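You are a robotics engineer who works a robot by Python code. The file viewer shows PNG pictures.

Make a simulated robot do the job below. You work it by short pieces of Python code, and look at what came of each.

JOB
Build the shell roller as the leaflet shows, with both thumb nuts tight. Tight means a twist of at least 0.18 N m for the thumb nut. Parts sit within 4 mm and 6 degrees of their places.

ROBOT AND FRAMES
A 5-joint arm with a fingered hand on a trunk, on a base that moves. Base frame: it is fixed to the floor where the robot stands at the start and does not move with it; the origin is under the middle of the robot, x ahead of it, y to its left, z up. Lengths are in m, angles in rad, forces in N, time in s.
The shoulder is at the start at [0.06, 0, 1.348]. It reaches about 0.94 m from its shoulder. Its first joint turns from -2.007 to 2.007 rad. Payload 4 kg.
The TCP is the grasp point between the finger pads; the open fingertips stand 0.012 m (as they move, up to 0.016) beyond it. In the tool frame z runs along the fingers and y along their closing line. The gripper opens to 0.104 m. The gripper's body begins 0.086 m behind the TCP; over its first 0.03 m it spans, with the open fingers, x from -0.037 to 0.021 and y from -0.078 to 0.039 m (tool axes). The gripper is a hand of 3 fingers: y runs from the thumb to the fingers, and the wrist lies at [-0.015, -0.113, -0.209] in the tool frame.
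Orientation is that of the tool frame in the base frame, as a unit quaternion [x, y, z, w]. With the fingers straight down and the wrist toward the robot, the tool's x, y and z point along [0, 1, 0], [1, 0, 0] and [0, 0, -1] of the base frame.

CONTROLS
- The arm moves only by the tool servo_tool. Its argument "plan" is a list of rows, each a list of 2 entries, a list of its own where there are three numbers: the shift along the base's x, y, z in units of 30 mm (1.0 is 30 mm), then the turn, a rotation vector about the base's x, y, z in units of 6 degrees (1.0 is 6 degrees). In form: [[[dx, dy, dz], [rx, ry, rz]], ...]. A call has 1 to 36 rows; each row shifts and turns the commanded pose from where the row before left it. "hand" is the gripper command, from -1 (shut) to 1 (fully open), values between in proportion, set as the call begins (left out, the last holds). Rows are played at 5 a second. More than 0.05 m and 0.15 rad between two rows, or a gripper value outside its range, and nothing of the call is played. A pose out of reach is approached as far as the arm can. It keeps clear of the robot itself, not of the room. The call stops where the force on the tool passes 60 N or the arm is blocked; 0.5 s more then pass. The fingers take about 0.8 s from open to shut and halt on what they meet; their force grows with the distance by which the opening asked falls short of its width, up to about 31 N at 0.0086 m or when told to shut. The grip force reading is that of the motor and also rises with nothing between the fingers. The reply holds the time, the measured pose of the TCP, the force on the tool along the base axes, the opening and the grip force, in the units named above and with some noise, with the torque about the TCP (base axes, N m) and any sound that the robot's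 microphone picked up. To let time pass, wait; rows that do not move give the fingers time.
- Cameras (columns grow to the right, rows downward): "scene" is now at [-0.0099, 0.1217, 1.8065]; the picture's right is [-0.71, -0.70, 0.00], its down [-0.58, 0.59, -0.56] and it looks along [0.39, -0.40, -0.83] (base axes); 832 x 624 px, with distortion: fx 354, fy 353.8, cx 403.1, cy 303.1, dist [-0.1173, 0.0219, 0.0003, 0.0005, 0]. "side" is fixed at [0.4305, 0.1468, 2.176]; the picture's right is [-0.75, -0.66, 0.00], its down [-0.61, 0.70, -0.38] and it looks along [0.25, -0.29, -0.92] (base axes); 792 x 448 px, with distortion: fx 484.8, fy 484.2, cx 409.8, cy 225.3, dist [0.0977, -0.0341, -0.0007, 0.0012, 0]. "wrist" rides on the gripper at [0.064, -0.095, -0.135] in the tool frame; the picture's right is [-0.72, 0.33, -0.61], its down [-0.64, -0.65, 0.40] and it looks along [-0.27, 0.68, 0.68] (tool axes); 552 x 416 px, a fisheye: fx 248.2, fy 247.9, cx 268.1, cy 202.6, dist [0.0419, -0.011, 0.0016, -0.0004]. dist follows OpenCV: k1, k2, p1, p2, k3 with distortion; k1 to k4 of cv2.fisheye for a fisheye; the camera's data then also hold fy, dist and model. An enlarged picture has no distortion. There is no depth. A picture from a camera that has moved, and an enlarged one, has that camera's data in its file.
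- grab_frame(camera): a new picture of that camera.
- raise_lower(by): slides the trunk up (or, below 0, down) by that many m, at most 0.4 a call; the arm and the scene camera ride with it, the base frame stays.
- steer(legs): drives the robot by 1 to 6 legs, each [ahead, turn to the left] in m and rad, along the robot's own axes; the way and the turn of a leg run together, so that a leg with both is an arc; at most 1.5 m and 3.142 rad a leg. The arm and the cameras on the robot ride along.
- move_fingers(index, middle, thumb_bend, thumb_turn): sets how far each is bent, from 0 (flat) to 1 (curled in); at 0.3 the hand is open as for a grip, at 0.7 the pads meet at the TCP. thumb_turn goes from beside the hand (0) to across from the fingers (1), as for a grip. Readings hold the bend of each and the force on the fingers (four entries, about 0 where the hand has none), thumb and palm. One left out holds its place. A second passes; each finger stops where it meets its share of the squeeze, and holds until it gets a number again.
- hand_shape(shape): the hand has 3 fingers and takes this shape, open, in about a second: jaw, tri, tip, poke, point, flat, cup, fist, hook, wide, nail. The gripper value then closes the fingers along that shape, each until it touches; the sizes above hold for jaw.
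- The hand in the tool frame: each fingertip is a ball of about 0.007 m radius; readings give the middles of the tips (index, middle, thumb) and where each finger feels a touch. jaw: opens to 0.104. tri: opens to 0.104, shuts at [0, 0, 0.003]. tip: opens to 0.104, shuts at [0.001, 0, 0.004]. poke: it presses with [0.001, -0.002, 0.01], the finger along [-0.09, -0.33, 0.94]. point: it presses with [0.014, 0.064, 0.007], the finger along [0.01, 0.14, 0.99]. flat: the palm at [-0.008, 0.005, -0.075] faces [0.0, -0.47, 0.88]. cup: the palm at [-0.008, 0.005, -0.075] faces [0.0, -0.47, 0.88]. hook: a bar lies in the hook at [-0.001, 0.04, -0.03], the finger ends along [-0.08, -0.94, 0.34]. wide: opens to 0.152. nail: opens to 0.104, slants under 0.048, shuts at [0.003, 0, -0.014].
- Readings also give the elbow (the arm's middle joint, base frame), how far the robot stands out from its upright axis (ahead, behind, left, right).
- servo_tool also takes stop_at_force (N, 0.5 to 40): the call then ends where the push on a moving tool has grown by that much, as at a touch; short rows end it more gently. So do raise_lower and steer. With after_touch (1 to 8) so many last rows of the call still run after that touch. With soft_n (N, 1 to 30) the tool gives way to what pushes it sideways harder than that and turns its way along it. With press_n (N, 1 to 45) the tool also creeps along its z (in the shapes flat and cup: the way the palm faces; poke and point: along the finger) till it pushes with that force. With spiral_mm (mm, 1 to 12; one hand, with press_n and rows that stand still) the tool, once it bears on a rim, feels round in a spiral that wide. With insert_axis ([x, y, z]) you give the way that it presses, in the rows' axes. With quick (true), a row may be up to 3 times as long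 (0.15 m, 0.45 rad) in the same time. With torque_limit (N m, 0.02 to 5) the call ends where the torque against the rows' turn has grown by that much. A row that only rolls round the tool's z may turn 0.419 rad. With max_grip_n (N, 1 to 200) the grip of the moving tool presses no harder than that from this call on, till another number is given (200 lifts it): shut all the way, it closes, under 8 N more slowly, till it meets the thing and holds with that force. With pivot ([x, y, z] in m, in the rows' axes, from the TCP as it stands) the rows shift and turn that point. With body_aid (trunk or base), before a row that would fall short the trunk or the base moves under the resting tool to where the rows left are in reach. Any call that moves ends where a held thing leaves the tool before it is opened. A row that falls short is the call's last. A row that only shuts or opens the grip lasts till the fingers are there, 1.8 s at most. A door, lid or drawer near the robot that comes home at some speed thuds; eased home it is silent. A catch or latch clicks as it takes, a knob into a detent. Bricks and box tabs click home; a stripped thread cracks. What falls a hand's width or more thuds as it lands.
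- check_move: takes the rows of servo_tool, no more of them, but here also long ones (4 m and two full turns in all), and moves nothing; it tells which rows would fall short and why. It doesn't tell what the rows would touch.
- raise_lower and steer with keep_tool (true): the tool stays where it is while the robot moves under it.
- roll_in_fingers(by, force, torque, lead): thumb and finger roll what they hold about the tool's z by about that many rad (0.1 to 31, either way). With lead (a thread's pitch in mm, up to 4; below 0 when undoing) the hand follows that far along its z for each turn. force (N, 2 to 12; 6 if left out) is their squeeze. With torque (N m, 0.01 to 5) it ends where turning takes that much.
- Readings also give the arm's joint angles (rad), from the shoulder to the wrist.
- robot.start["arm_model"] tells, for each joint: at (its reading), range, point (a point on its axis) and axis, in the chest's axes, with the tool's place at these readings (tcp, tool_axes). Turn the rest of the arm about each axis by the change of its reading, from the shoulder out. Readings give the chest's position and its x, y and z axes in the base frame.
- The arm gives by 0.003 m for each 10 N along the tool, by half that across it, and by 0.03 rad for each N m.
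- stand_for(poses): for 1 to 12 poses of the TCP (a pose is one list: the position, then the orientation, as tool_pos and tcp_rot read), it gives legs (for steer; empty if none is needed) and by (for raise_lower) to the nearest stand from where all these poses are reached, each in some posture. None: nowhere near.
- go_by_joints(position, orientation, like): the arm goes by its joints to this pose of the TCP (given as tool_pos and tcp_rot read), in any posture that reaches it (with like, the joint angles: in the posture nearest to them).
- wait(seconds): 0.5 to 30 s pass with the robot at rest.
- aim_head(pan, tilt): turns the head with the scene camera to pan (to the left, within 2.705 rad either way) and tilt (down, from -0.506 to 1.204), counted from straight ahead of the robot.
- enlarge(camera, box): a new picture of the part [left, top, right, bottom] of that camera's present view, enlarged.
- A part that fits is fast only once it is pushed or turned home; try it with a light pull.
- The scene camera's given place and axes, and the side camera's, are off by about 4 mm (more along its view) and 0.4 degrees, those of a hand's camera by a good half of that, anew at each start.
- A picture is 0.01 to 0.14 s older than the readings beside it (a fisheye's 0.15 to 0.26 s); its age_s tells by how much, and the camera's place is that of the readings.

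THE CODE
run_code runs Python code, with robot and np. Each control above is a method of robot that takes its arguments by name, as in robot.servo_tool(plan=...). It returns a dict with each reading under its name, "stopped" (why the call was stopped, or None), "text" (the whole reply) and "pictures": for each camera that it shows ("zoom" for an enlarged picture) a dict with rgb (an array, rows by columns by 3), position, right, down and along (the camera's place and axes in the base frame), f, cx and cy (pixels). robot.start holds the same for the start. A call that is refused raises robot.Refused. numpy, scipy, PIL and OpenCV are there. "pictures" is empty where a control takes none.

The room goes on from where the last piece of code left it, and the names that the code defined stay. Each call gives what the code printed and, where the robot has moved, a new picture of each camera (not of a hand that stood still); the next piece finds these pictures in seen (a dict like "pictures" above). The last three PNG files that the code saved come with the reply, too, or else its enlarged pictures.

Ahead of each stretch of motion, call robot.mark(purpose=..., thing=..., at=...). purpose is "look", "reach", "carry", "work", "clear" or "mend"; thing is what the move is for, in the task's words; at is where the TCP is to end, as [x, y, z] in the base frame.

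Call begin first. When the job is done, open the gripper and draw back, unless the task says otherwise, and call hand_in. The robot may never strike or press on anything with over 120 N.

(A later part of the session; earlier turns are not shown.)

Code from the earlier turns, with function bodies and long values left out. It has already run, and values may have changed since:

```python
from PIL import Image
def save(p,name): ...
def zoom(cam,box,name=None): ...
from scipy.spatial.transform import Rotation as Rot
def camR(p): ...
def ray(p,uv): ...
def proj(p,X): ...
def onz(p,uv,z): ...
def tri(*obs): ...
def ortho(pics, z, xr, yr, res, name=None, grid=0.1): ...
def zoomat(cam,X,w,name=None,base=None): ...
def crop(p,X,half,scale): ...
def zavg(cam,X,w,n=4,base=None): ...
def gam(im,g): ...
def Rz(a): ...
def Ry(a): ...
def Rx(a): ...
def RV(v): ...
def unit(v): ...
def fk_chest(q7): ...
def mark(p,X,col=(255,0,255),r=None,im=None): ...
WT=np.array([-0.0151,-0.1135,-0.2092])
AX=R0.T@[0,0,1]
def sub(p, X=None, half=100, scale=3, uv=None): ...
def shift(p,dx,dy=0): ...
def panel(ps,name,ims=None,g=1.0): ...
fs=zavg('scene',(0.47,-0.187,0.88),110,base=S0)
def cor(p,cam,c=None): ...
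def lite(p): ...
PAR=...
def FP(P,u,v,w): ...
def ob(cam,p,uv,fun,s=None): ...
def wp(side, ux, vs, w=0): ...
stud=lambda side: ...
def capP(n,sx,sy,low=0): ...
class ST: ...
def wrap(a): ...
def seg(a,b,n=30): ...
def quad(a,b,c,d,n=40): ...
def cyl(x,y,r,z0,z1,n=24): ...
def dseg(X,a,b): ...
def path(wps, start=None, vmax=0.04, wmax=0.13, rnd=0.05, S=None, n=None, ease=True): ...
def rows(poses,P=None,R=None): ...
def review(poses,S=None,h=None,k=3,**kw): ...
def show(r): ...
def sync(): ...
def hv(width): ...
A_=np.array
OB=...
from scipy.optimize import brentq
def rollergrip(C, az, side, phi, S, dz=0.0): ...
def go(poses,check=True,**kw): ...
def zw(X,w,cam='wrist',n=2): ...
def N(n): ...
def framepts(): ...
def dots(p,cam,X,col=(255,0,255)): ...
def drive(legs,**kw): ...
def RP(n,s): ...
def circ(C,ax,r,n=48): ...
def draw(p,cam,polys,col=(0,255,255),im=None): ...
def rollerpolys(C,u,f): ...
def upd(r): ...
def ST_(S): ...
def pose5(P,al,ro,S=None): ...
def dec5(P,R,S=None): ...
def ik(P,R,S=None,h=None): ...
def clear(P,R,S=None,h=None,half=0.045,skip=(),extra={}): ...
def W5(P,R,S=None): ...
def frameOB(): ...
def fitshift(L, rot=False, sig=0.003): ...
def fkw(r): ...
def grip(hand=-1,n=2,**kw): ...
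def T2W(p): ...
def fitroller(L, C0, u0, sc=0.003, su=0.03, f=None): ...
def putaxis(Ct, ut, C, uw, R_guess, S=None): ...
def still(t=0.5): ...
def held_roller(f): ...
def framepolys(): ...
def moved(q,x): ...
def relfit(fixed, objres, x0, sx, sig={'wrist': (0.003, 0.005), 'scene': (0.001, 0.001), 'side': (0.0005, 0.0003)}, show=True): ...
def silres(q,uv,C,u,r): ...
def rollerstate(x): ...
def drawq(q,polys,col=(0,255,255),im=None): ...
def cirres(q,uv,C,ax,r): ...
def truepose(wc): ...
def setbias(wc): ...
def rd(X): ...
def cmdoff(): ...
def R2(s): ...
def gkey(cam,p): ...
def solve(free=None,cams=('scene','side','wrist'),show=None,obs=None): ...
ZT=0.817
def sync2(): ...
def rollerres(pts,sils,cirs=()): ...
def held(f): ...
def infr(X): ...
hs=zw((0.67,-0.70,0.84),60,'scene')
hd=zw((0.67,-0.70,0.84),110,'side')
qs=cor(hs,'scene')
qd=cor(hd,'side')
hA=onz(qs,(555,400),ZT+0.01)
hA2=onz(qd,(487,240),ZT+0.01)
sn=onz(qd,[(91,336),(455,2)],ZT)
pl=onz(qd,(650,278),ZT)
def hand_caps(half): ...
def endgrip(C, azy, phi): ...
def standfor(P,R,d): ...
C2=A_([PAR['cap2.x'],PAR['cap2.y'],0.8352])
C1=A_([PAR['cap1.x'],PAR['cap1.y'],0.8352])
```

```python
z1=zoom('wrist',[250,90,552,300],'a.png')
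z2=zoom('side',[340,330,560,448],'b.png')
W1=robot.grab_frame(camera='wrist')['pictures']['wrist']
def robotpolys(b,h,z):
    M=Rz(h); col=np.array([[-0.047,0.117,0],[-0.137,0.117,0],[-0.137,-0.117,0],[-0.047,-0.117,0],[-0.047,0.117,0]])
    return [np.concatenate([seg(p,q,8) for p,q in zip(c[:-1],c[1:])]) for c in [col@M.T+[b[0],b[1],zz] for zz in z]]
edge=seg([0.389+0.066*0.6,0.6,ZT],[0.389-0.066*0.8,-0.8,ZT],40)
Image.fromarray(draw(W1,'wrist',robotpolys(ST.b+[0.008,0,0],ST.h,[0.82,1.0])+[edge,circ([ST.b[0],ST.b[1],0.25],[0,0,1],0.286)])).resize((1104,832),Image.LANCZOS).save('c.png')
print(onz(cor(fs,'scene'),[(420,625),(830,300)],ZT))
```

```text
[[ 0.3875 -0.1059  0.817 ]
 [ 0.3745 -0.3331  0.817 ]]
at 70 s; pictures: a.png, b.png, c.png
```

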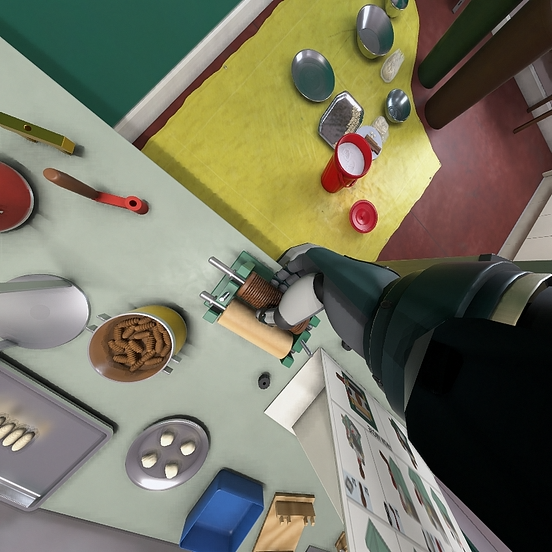

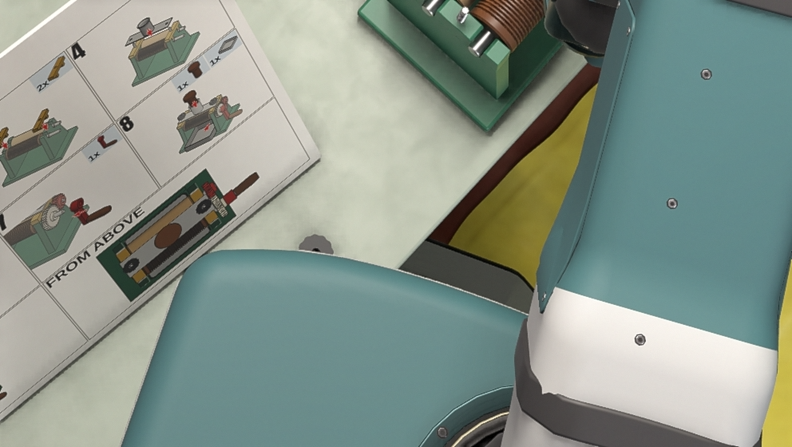

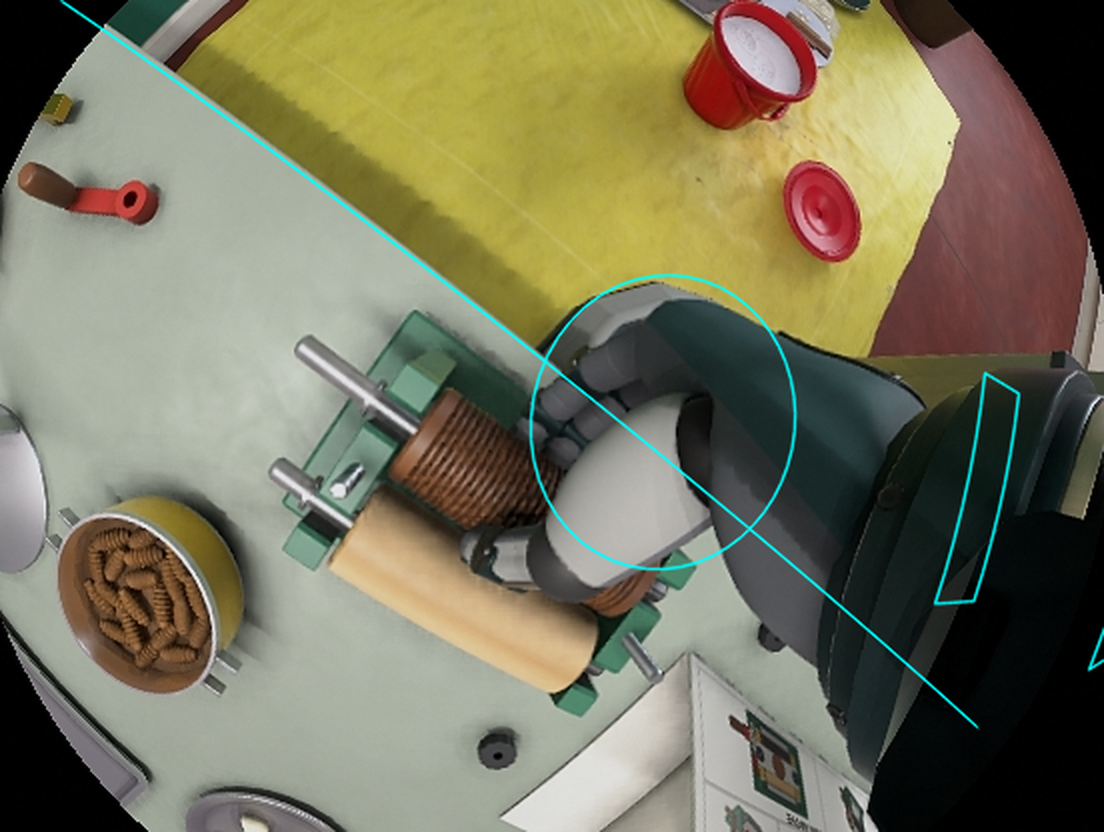

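```python
g=W5(ST.cP,ST.cR); P1=ST.cP+[0,0,-0.003]
r=go([(P1,pose5(P1,g[1],g[2]))]*2)
robot.mark(purpose='clear',thing='ridged roller',at=[0.47,-0.29,1.08])
r=grip(hand=hv(0.052),n=2)
Sb=A_([0.197,-0.116,1.349]); P,R=endgrip(C2,PAR['cap2.a']-np.pi/2,np.radians(32.5)); gc=W5(P,R,Sb); print(gc,ik(P,R,Sb,np.radians(-92)))
Pr=ST.cP-0.04*ST.cR[:,2]
ps=path([(Pr,g[1],g[2]),(Pr+[-0.005,-0.02,0.06],g[1]-0.05,g[2]-0.1),(A_([0.47,-0.29,1.08]),gc[1]+0.15,gc[2])],rnd=[0.02,0.05],vmax=0.03)
review(ps,half=0.033,k=3)
```

```text
t 70.5 stop None P [ 0.4418 -0.1898  0.9191] dP mm [1.  1.3 1.2] dR deg [ 0.2   0.07 -0.11] F [0.7, -1.0, -0.1] T [-0.02, 0.0, 0.01] w 0.0359 gf 17.4 ff [10.3, 6.5, 0.1, 0.1, 15.9, 0.0]
{'touch': [[0.0066, 0.023, 0.0042], [-0.0105, 0.0227, 0.0029], [-0.0002, -0.0157, 0.0031]], "joints allow a turn about the tool's z of": [0.0, 0.0]}
t 72.0 stop None P [ 0.4421 -0.1896  0.9188] dP mm [1.3 1.5 0.9] dR deg [ 0.2   0.07 -0.11] F [-0.3, 0.3, -0.7] T [-0.03, 0.04, 0.02] w 0.053 gf 0.1 ff [0.0, 0.0, 0.1, 0.0, 0.1, 0.1]
{'mean force': [-0.56, -0.15, 0.32], "joints allow a turn about the tool's z of": [0.0, 0.0]}
tips [[0.0066, 0.0329, 0.0047], [-0.0112, 0.0328, 0.0039], [-0.0007, -0.0346, 0.0035]] bend [0.5, 0.5, 0.5, 1.0]
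(array([ 0.7047, -0.6667,  0.8395]), np.float64(2.3098326052007616), np.float64(0.8205627825254339)) (array([-0.7339,  1.7293,  0.7265, -0.1459,  0.8206]), array([ 0.4088, -0.368 ,  1.2585]), array([ 0.572 , -0.5622,  1.0078]), np.float64(0.6753521991761999), np.float64(-0.00737547103492438))
17 rows; clear [(0.032, 'frame', 'f1t', 0), (0.074, 'table', 'f2t', 0), (0.157, 'pots', 'thumb', 0)]
 q min [-0.05  0.56  2.33 -0.5   0.82  0.3 ] max [ 0.04  0.96  2.47 -0.2   2.13  0.34]
at 72 s; pictures: scene, wrist, side
```

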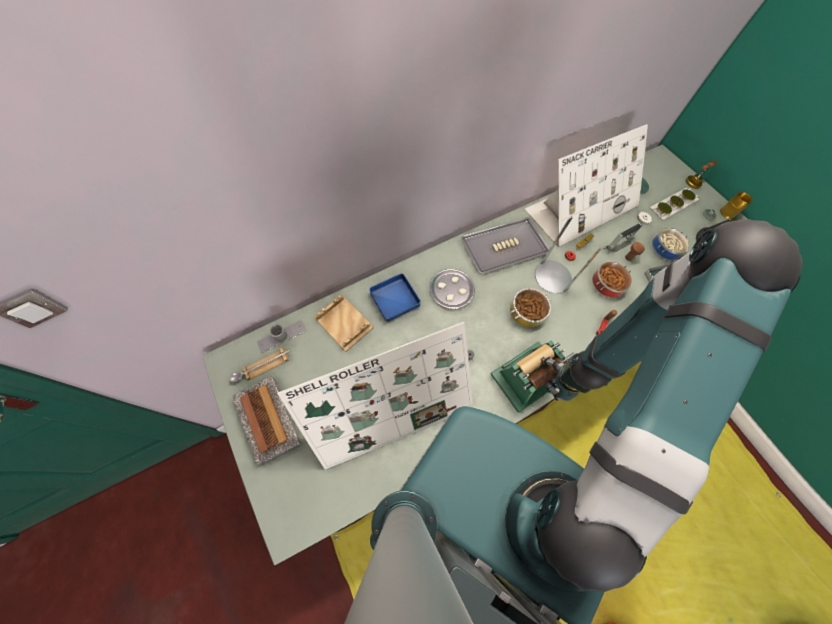

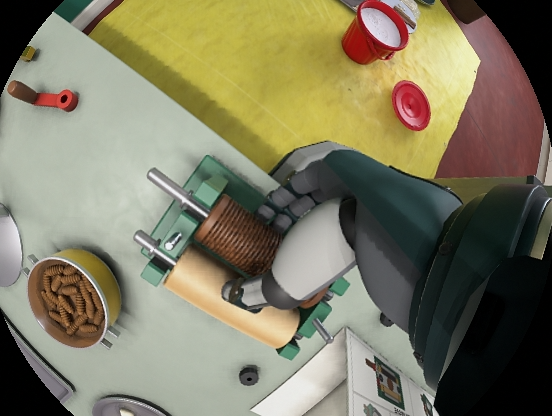

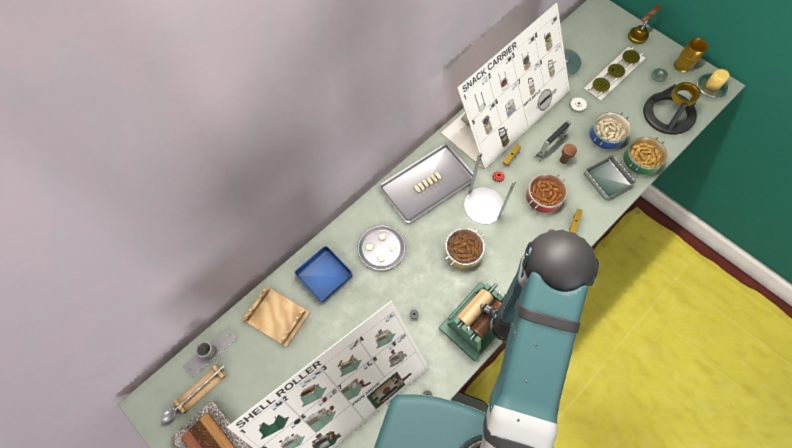

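```python
r=go(ps)
sa=zw(FP(PAR,0.0,0,0.0),90,'scene'); save(sa,'a.png')
robot.mark(purpose='reach',thing='first bearing cap',at=gc[0].tolist())
r=drive([[-0.12,0],[0,np.radians(-92)-ST.h]]); print(r['chest axes'],r['stands out'])
```

```text
t 76.5 stop None P [ 0.4701 -0.2909  1.0798] dP mm [ 0.1 -0.9 -0.2] dR deg [-0.31  0.05  0.3 ] F [-0.2, -0.3, 0.0] T [-0.04, 0.01, 0.01] w 0.0529 gf 0.1 ff [0.0, 0.1, 0.0, 0.1, 0.1, 0.0]
{"joints allow a turn about the tool's z of": [0.0, 0.0]}
t 79.1 stop None P [ 0.2197 -0.2296  1.0813] dP mm [0. 0. 0.] dR deg [0. 0. 0.] F [-0.3, 1.4, 0.1] T [-0.02, 0.01, 0.01] w 0.0529 gf 0.0 ff [0.0, 0.1, 0.0, 0.0, 0.0, 0.1]
base [ 0.197   0.2821 -1.603 ] chest [0.2002 0.2857 1.3498] head -91.89 deg S [0.1982 0.2257 1.3479] q [ 0.     0.572  0.     2.386  0.    -0.501  0.813]
[[-0.033, -0.9995, 0.0], [0.9995, -0.033, -0.0003], [0.0003, 0.0, 1.0]] [0.562, 0.286, 0.326, 0.326]
at 79 s; pictures: scene, wrist, side, a.png
```

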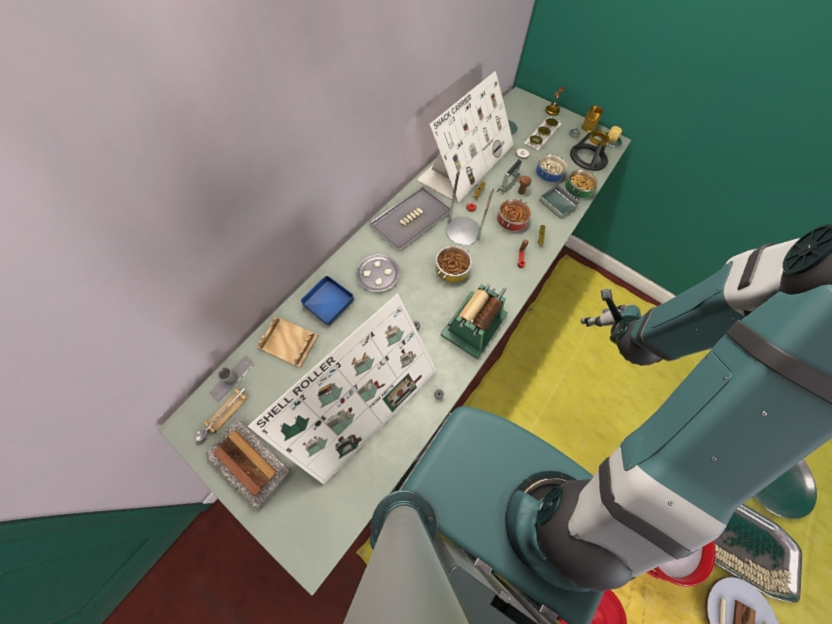

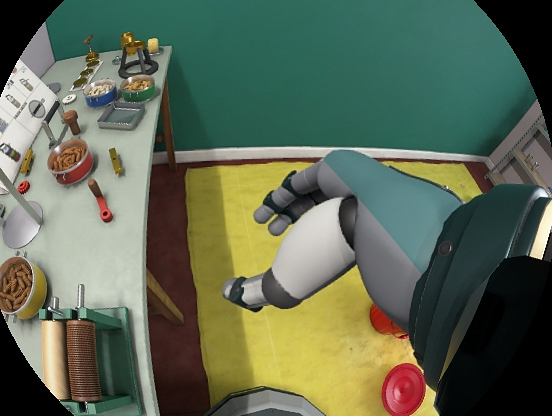

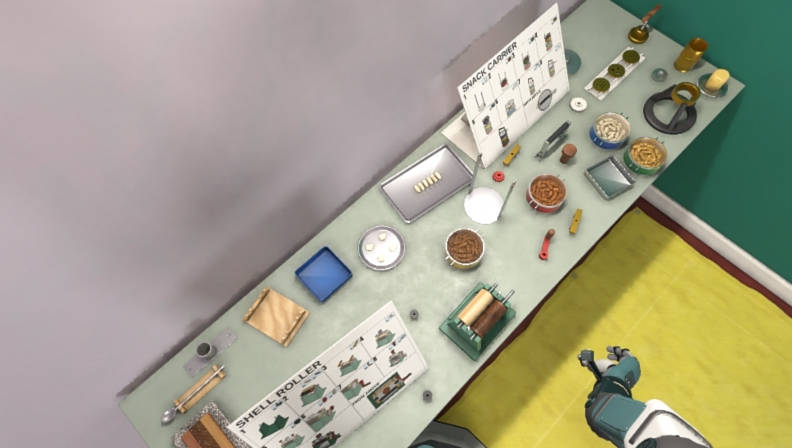

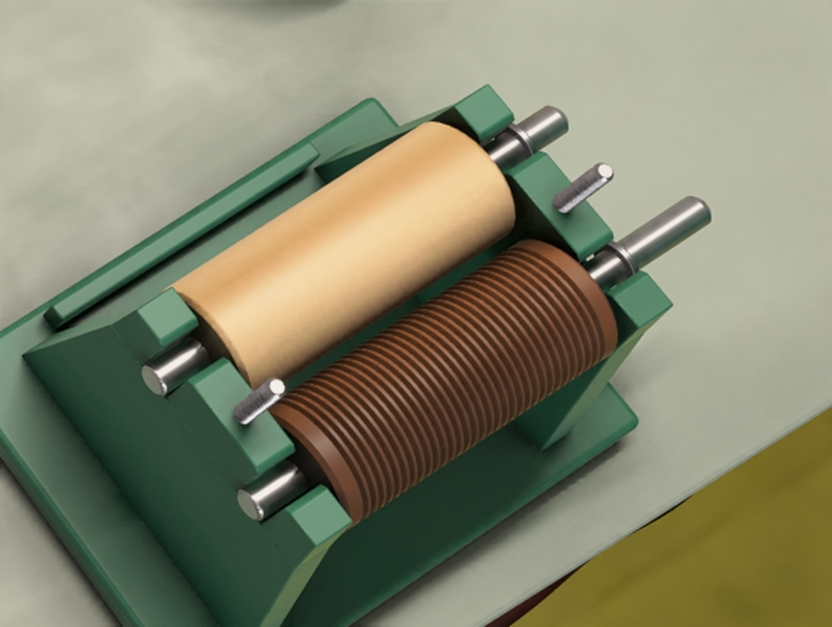

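```python
wl=zoom('wrist',[140,270,210,340],'a.png'); 
print(onz(cor(seen['wrist'],'wrist'),(183,323),0.0),onz(cor(seen['wrist'],'wrist'),[(172,165),(300,160),(450,160)],0.0))
r=drive([[0.347,0.07]]); print(r['chest axes'])
```

```text
[ 0.3993 -0.3579  0.    ] [[ 0.3539 -1.3741  0.    ]
 [-0.5669 -1.2994  0.    ]
 [-2.5016 -1.1857  0.    ]]
t 81.7 stop None P [ 0.2529 -0.5684  1.0824] dP mm [0. 0. 0.] dR deg [0. 0. 0.] F [0.0, -0.4, 0.2] T [-0.01, 0.03, -0.02] w 0.0529 gf 0.0 ff [0.1, 0.0, 0.0, 0.0, 0.0, 0.0]
base [ 0.1998 -0.0544 -1.539 ] chest [ 0.1991 -0.0552  1.3504] head -88.04 deg S [ 0.2012 -0.1152  1.3485] q [-0.002  0.569  0.     2.386  0.    -0.497  0.813]
[[0.0342, -0.9994, -0.0007], [0.9994, 0.0342, -0.0001], [0.0001, -0.0007, 1.0]]
at 82 s; pictures: scene, wrist, side, a.png
```

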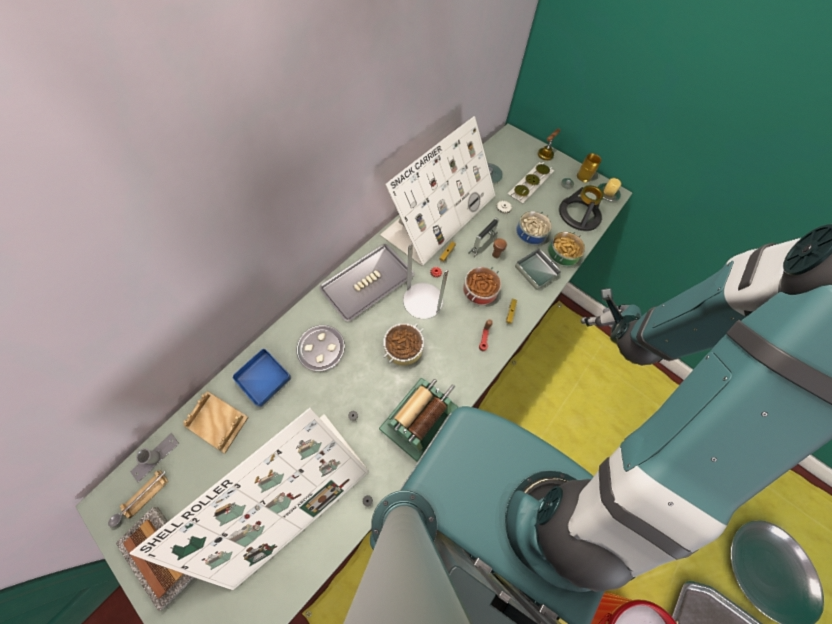

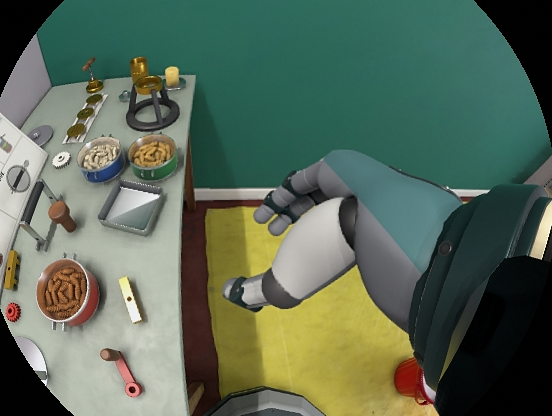

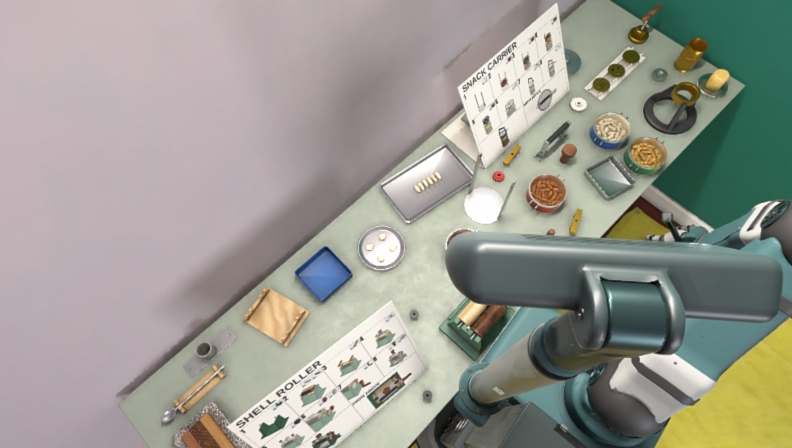

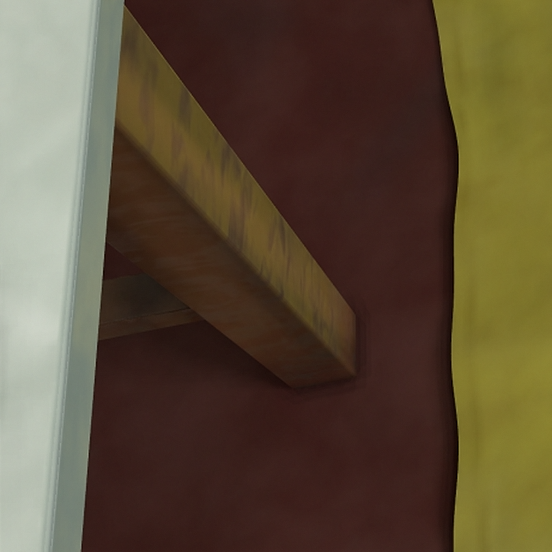

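```python
def solvephi(C,azy,lo=-0.2,hi=0.85):
    return brentq(lambda f:dec5(*endgrip(C,azy,f))[3],lo,hi)
phi=solvephi(C2,PAR['cap2.a']-np.pi/2); Pg,Rg=endgrip(C2,PAR['cap2.a']-np.pi/2,phi); g=W5(Pg,Rg); print(np.degrees(phi),Pg,ik(Pg,Rg)[3],clear(Pg,Rg,half=0.054)[:5])
sync2()
ps=path([(A_([0.58,-0.70,1.03]),g[1]+0.05,g[2]),(Pg+[-0.005,0,0.10],g[1],g[2]),(Pg+[0,0,0.04],g[1],g[2])],rnd=[0.1,0.04]); ps+=[ps[-1]]*2
review(ps,half=0.055,k=5)
```

```text
32.715828837130985 [ 0.7047 -0.6667  0.8395] 0.6732482483756171 [(0.004, 'table', 'f2t'), (0.005, 'rg', 'thumb'), (0.014, 'snack', 'f1t'), (0.015, 'handle', 'f2'), (0.024, 'pots', 'neck')]
19 rows; clear [(0.019, 'handle', 'f2', 16), (0.032, 'rods', 'fore', 16), (0.034, 'snack', 'f1t', 16), (0.041, 'rg', 'thumb', 16), (0.044, 'table', 'f2t', 16)]
 q min [-0.66  0.58  0.93 -0.49  0.82  0.33] max [-0.04  1.57  2.37 -0.2   0.83  0.65]
at 82 s; pictures: scene, wrist, side
```

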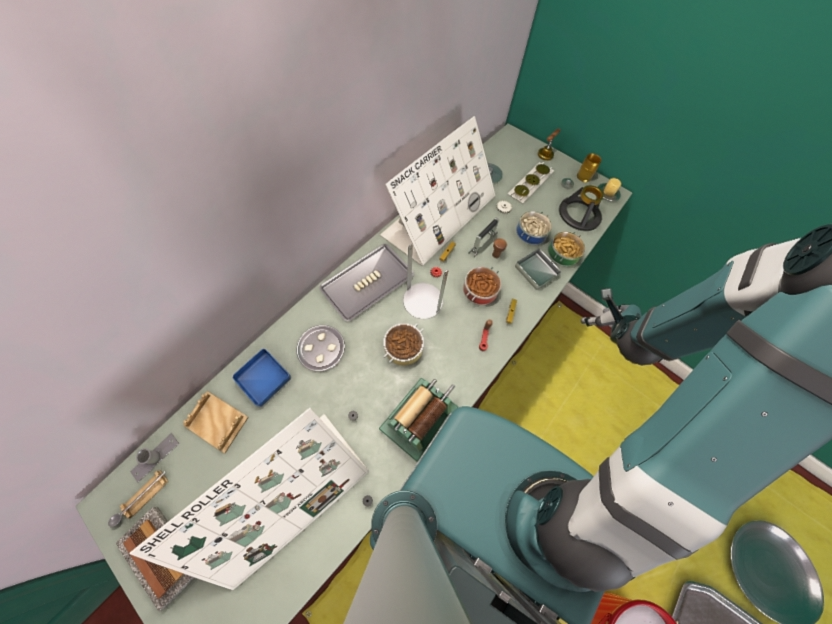

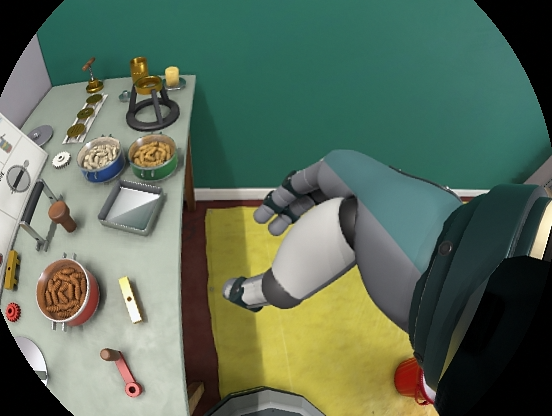

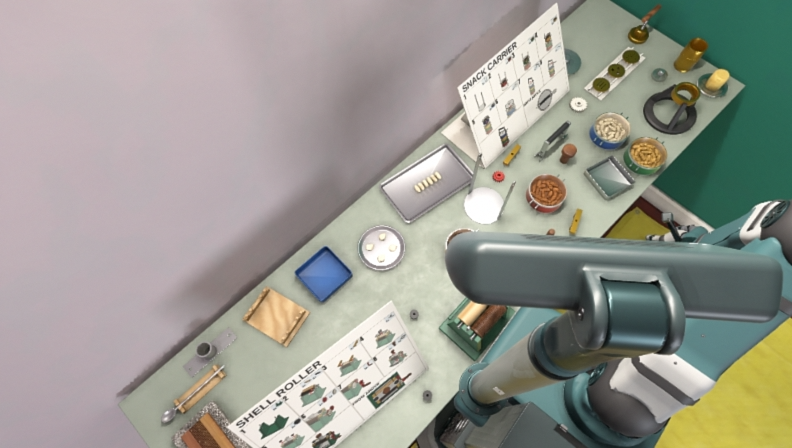

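```python
KEEP={'tray_w':zw((0.437,-0.79,0.83),110),'tray_s':zw((0.437,-0.79,0.83),70,'scene'),'wg_w':zw((0.657,-0.962,0.83),50),'wg_s':zw((0.657,-0.962,0.83),50,'scene'),'pl_w':zw((0.574,-0.766,0.85),60),'pl_s':zw((0.574,-0.766,0.85),50,'scene')}
ps=path([(A_([0.58,-0.70,1.03]),g[1]+0.05,g[2]),(Pg+[-0.002,0,0.11],g[1],g[2]),(Pg+[0,0,0.05],g[1],g[2])],rnd=[0.1,0.04]); ps+=[ps[-1]]*2
r=go(ps,hand=hv(0.094)); print(r['fingertips'],cmdoff())
def cappolys(C,R):
    # C: middle of the top face; R: columns = width, length, up
    W_,L_,T_=PAR['Wc'],PAR['Lc'],PAR['Tc']; top=np.array([[W_,L_,0],[-W_,L_,0],[-W_,-L_,0],[W_,-L_,0],[W_,L_,0]])
    return [top@R.T+C,(top-[0,0,T_])@R.T+C,circ(C,R[:,2],0.004)]
Cc=capP('cap2',0,0)(PAR); Rc=Rz(PAR['cap2.a'])
wa=zw(Cc,130); sa=zw(Cc+[-0.03,0,0.04],80,'scene')
D1=panel([wa,sa],'a.png',[draw(wa,'wrist',cappolys(Cc,Rc)),sa['rgb']],g=0.8)
```

```text
t 86.3 stop None P [ 0.7056 -0.6672  0.8883] dP mm [ 0.9 -0.5 -1.2] dR deg [0.   0.05 0.07] F [0.4, -0.8, -0.2] T [0.0, 0.05, 0.0] w 0.0955 gf 0.0 ff [0.0, 0.0, 0.0, 0.1, 0.0, 0.0]
{'mean force': [0.2, -0.26, -0.08], "joints allow a turn about the tool's z of": [0.0, 0.0]}
[[0.0058, 0.0539, 0.0037], [-0.0107, 0.0542, 0.0038], [-0.0003, -0.0551, 0.0034]] [-0.0004  0.0008  0.0004]
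at 86 s; pictures: scene, wrist, side, a.png
```

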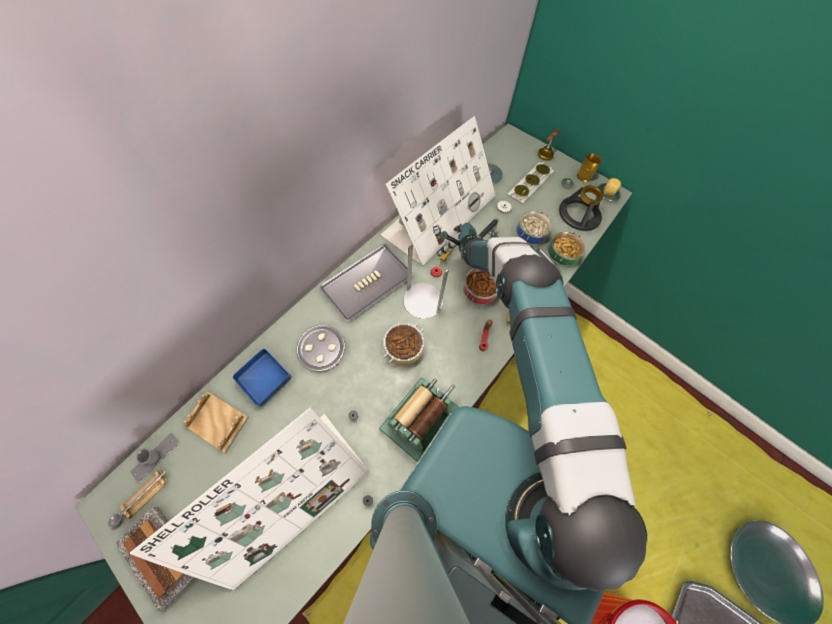

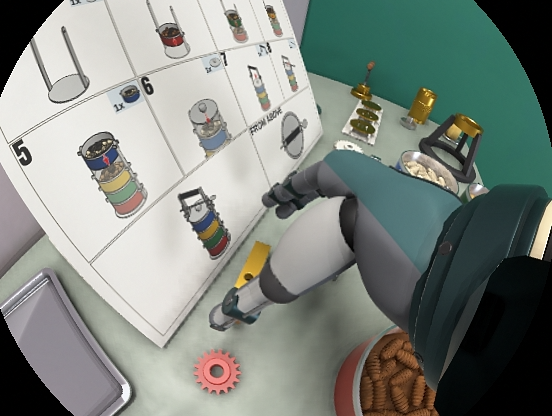

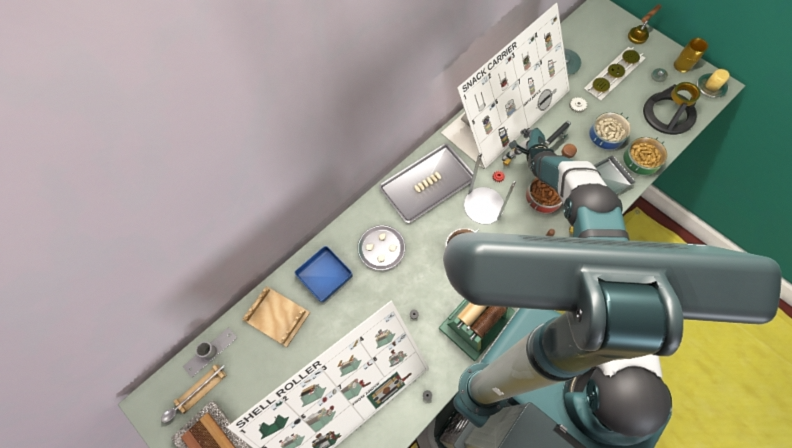

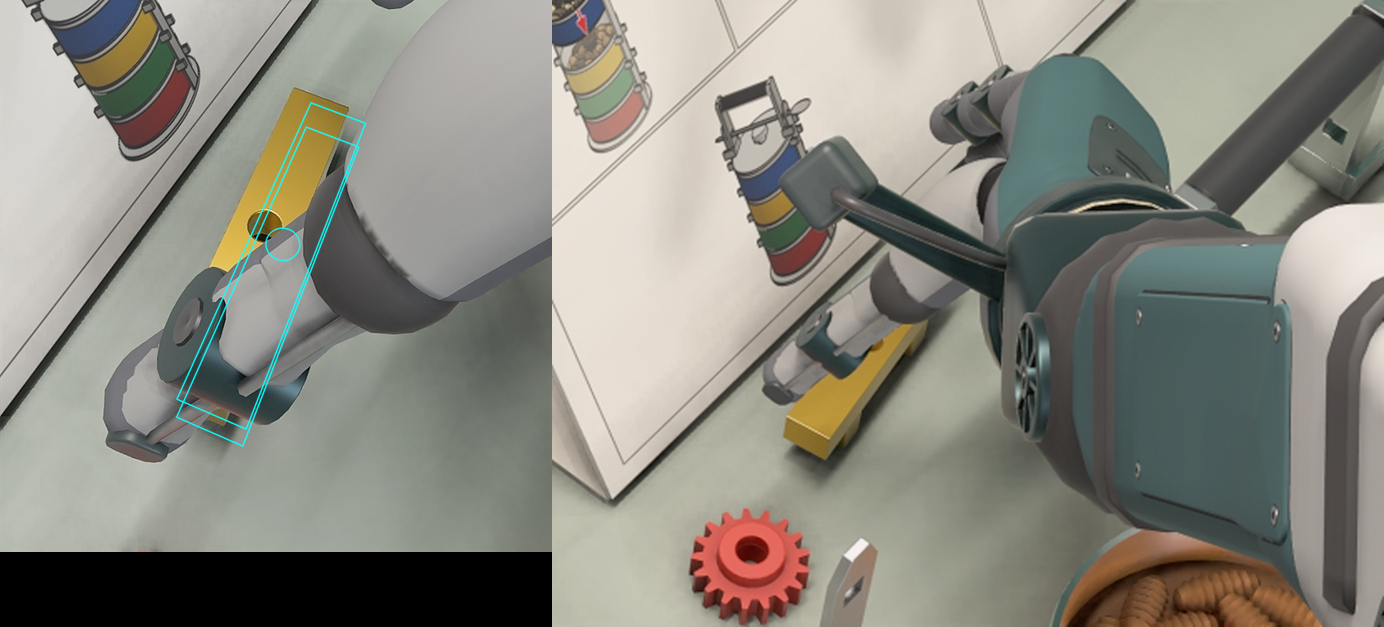

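```python
wb=zw(N('rg'),70); sb=zw(ST.P+[0,0.04,-0.02],50,'scene',n=3)
tips=np.array(ST.r['fingertips'])@ST.R.T+ST.P
D2=panel([wb,sb],'a.png',[dots(wb,'wrist',[N('rg')]),draw(sb,'scene',cappolys(Cc,Rc),im=mark(cor(sb,'scene'),tips,r=0.008))],g=0.8)
```

```text
at 86 s; pictures: a.png
```

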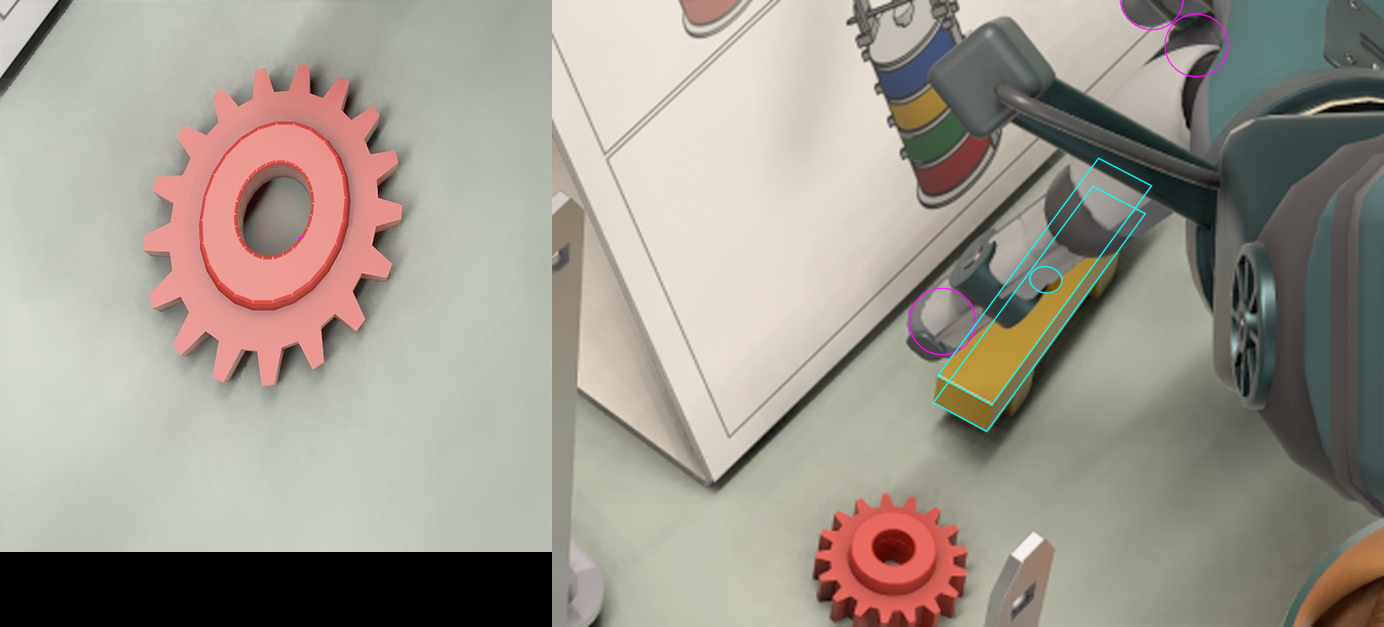

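```python
p,R=T2W(wa); print('pic-reading',(p-ST.P)*1000,np.degrees(Rot.from_matrix(R@ST.R.T).as_rotvec()),wa['age_s'])
p,R=fkw(ST.r); print('FK-reading',(p-ST.P)*1000,np.degrees(Rot.from_matrix(R@ST.R.T).as_rotvec()))
FO=[('wrist',D1[0],(296,88),capP('cap2',1,-1)),('wrist',D1[0],(349,106),capP('cap2',-1,-1)),('wrist',D1[0],(265,226),capP('cap2',0,0)),('wrist',D2[0],(275,210),lambda P:N('rg'))]
fixed=[(c,p,uv,f(PAR)) for c,p,uv,f in FO]
x,wc,Q=relfit(fixed,lambda x,Q:np.zeros(1),np.zeros(1),np.ones(1))
Pt,Rt=truepose(wc); print('true-reading',(Pt-ST.P)*1000)
tips=np.array(ST.r['fingertips'])@Rt.T+Pt
Image.fromarray(mark(cor(sa,'scene'),tips,r=0.008,im=mark(cor(sa,'scene'),np.array(ST.r['fingertips'])@ST.R.T+ST.P,r=0.008,col=(0,255,255)))).save('a.png')
```

```text
pic-reading [2.4931 0.0641 0.7138] [ 0.1102 -0.0985 -0.0828] 0.234
FK-reading [-0.1307 -0.6873 -3.6245] [ 0.0299  0.0522 -0.1359]
fixed res [-1. -1.  1.  1.  1.  0. -0. -0.]
obj res [0.]
x [0.] sd [1000.]
wrist cam [-4.5  0.9 -1.9  1.2  1.9 -2.7] scene [0. 0. 0. 0. 0. 0.]
true-reading [-5.0102  1.0248 -2.0745]
at 86 s; pictures: a.png
```

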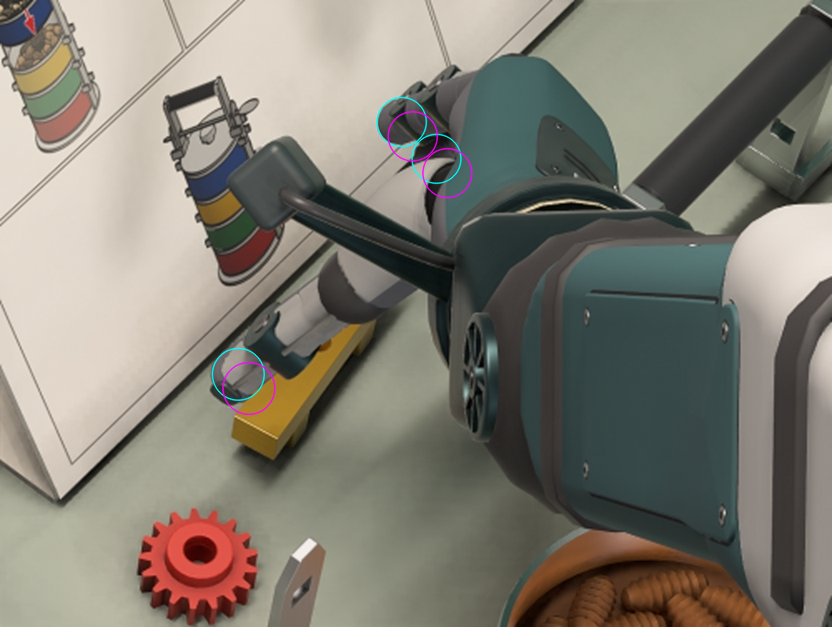

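```python
MP=A_([0.064,-0.095,-0.135])
print(lite(wa))
r=still(); show(r)
wa2=zw(Cc,130); print(lite(wa2)); p,R=T2W(wa2); print('pic-reading',(p-ST.P)*1000,np.degrees(Rot.from_matrix(R@ST.R.T).as_rotvec()))
wb2=zw(N('rg'),70)
D3=panel([wa2,wb2],'a.png',[draw(wa2,'wrist',cappolys(Cc,Rc)),dots(wb2,'wrist',[N('rg')])],g=0.8)
```

```text
{'position': array([ 0.6818, -0.5745,  1.0366]), 'right': array([-0.9115, -0.3909,  0.1277]), 'down': array([-0.3657,  0.6283, -0.6867]), 'along': array([ 0.1882, -0.6727, -0.7156]), 'f': 899.7, 'cx': 337.0, 'cy': -52.5, 'age_s': 0.234}
t 86.9 stop None P [ 0.7054 -0.6673  0.8886] dP mm [ 0.7 -0.6 -0.9] dR deg [0.   0.05 0.07] F [0.2, 0.1, 0.0] T [-0.04, 0.01, 0.01] w 0.0955 gf 0.1 ff [0.1, 0.0, 0.0, 0.0, 0.0, 0.1]
{'mean force': [-0.02, 0.0, 0.08]}
{'position': array([ 0.68  , -0.5749,  1.0361]), 'right': array([-0.9113, -0.3911,  0.1293]), 'down': array([-0.3669,  0.628 , -0.6862]), 'along': array([ 0.1872, -0.6727, -0.7158]), 'f': 899.7, 'cx': 350.0, 'cy': -48.9, 'age_s': 0.213}
pic-reading [ 0.161  -0.779  -0.8587] [ 0.0999 -0.0055 -0.07  ]
at 87 s; pictures: scene, wrist, side, a.png
```

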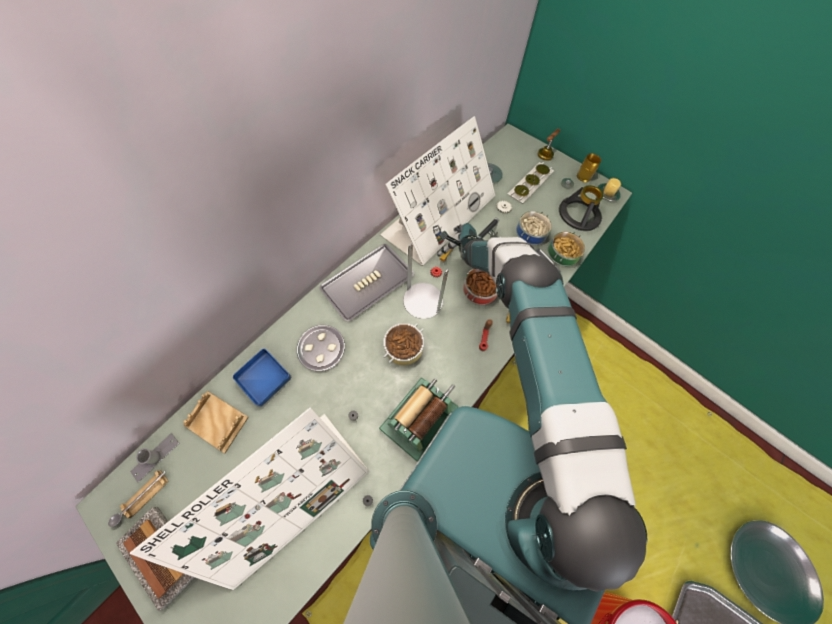

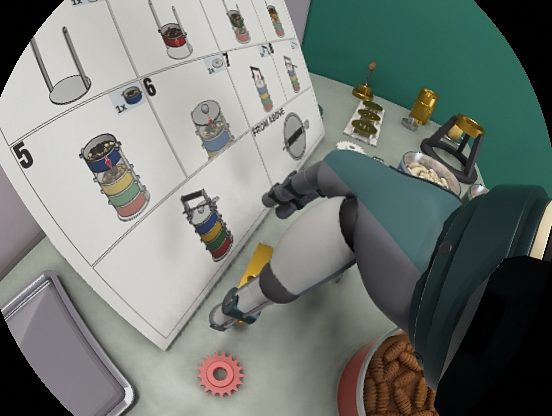

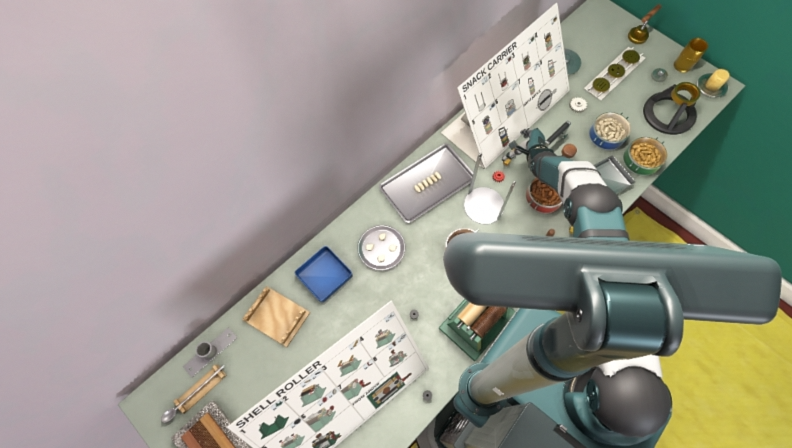

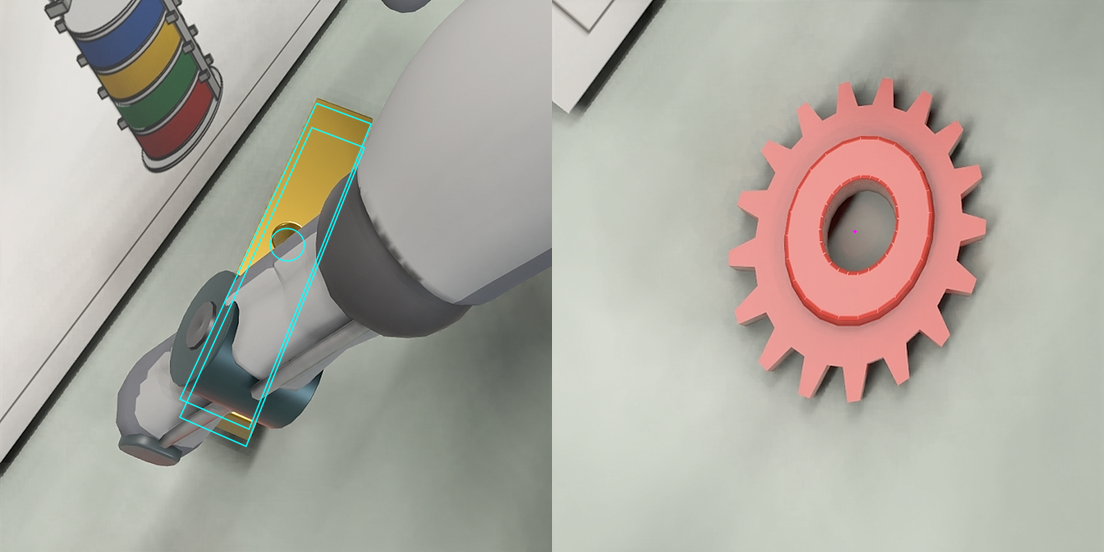

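```python
FO=[('wrist',D3[0],(317,99),capP('cap2',1,-1)),('wrist',D3[0],(373,119),capP('cap2',-1,-1)),('wrist',D3[0],(288,238),capP('cap2',0,0)),('wrist',D3[1],(860,225),lambda P:N('rg'))]
def camfit(FO,**kw):
    fixed=[(c,p,uv,f(PAR) if callable(f) else f) for c,p,uv,f in FO]
    x,wc,Q=relfit(fixed,lambda x,Q:np.zeros(0),np.zeros(0),np.ones(0),show=False,**kw)
    print('res',np.concatenate([proj(Q(c,p),X)-uv for c,p,uv,X in fixed]).round(0),'cam',(wc*1000).round(1)); return wc,Q
def setbias(wc,pic=None):
    # true tool pose from a refined hand picture; maps true world -> reading frame
    P,R=(ST.P,ST.R) if pic is None else T2W(pic)
    c=P+R@MP; Rr=RV(wc[3:]); Pt,Rt=c+wc[:3]+Rr@(P-c),Rr@R
    ST.bR=ST.R@Rt.T; ST.bt=ST.P-ST.bR@Pt; print('true-reading mm',((Pt-ST.P)*1000).round(1)); return Pt,Rt
wc,Q=camfit(FO,sig={'wrist':(0.0015,0.002),'scene':(0.001,0.001),'side':(0.0005,0.0003)}); setbias(wc,wa2)
Cg=rd(C2+[0,0,0.0005]); phi=solvephi(Cg,PAR['cap2.a']-np.pi/2); Pg,Rg=endgrip(Cg,PAR['cap2.a']-np.pi/2,phi); g=W5(Pg,Rg); print(Pg-ST.cP)
ps=path([(Pg+[0,0,0.03],g[1],g[2]),g],vmax=0.005,rnd=0.01,ease=False); ps+=[ps[-1]]*3
r=go(ps,stop_at_force=3)
wa=zw(ST.P,150); sa=zw(Cc+[-0.02,0,0.02],60,'scene')
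tips=np.array(ST.r['fingertips'])@ST.R.T+ST.P
D1=panel([wa,sa],'a.png',[draw(wa,'wrist',cappolys(Cc,Rc)),sa['rgb']],g=0.8)
print(Rc.T@(tips-Cc).T*1000)
```

```text
res [ 1. -0. -0.  0.  1.  1. -1. -1.] cam [ 0.2  0.8 -0.9  0.5 -0.1 -0.8]
true-reading mm [ 0.3  0.  -1.8]
[-0.0003 -0.0002 -0.0478]
t 89.6 stop None P [ 0.7047 -0.6672  0.841 ] dP mm [ 0.3 -0.4 -0.7] dR deg [ 0.01 -0.11  0.07] F [0.0, -0.5, -0.1] T [0.03, -0.01, 0.01] w 0.0955 gf 0.0 ff [0.0, 0.0, 0.0, 0.0, 0.0, 0.0]
{'mean force': [0.27, 0.08, 0.04], "joints allow a turn about the tool's z of": [0.0, 0.0]}
[[  7.0941  -6.7422   1.6555]
 [-54.4056 -54.7229  54.5876]
 [  0.8122  -8.1769  -2.2195]]
at 90 s; pictures: scene, wrist, side, a.png
```

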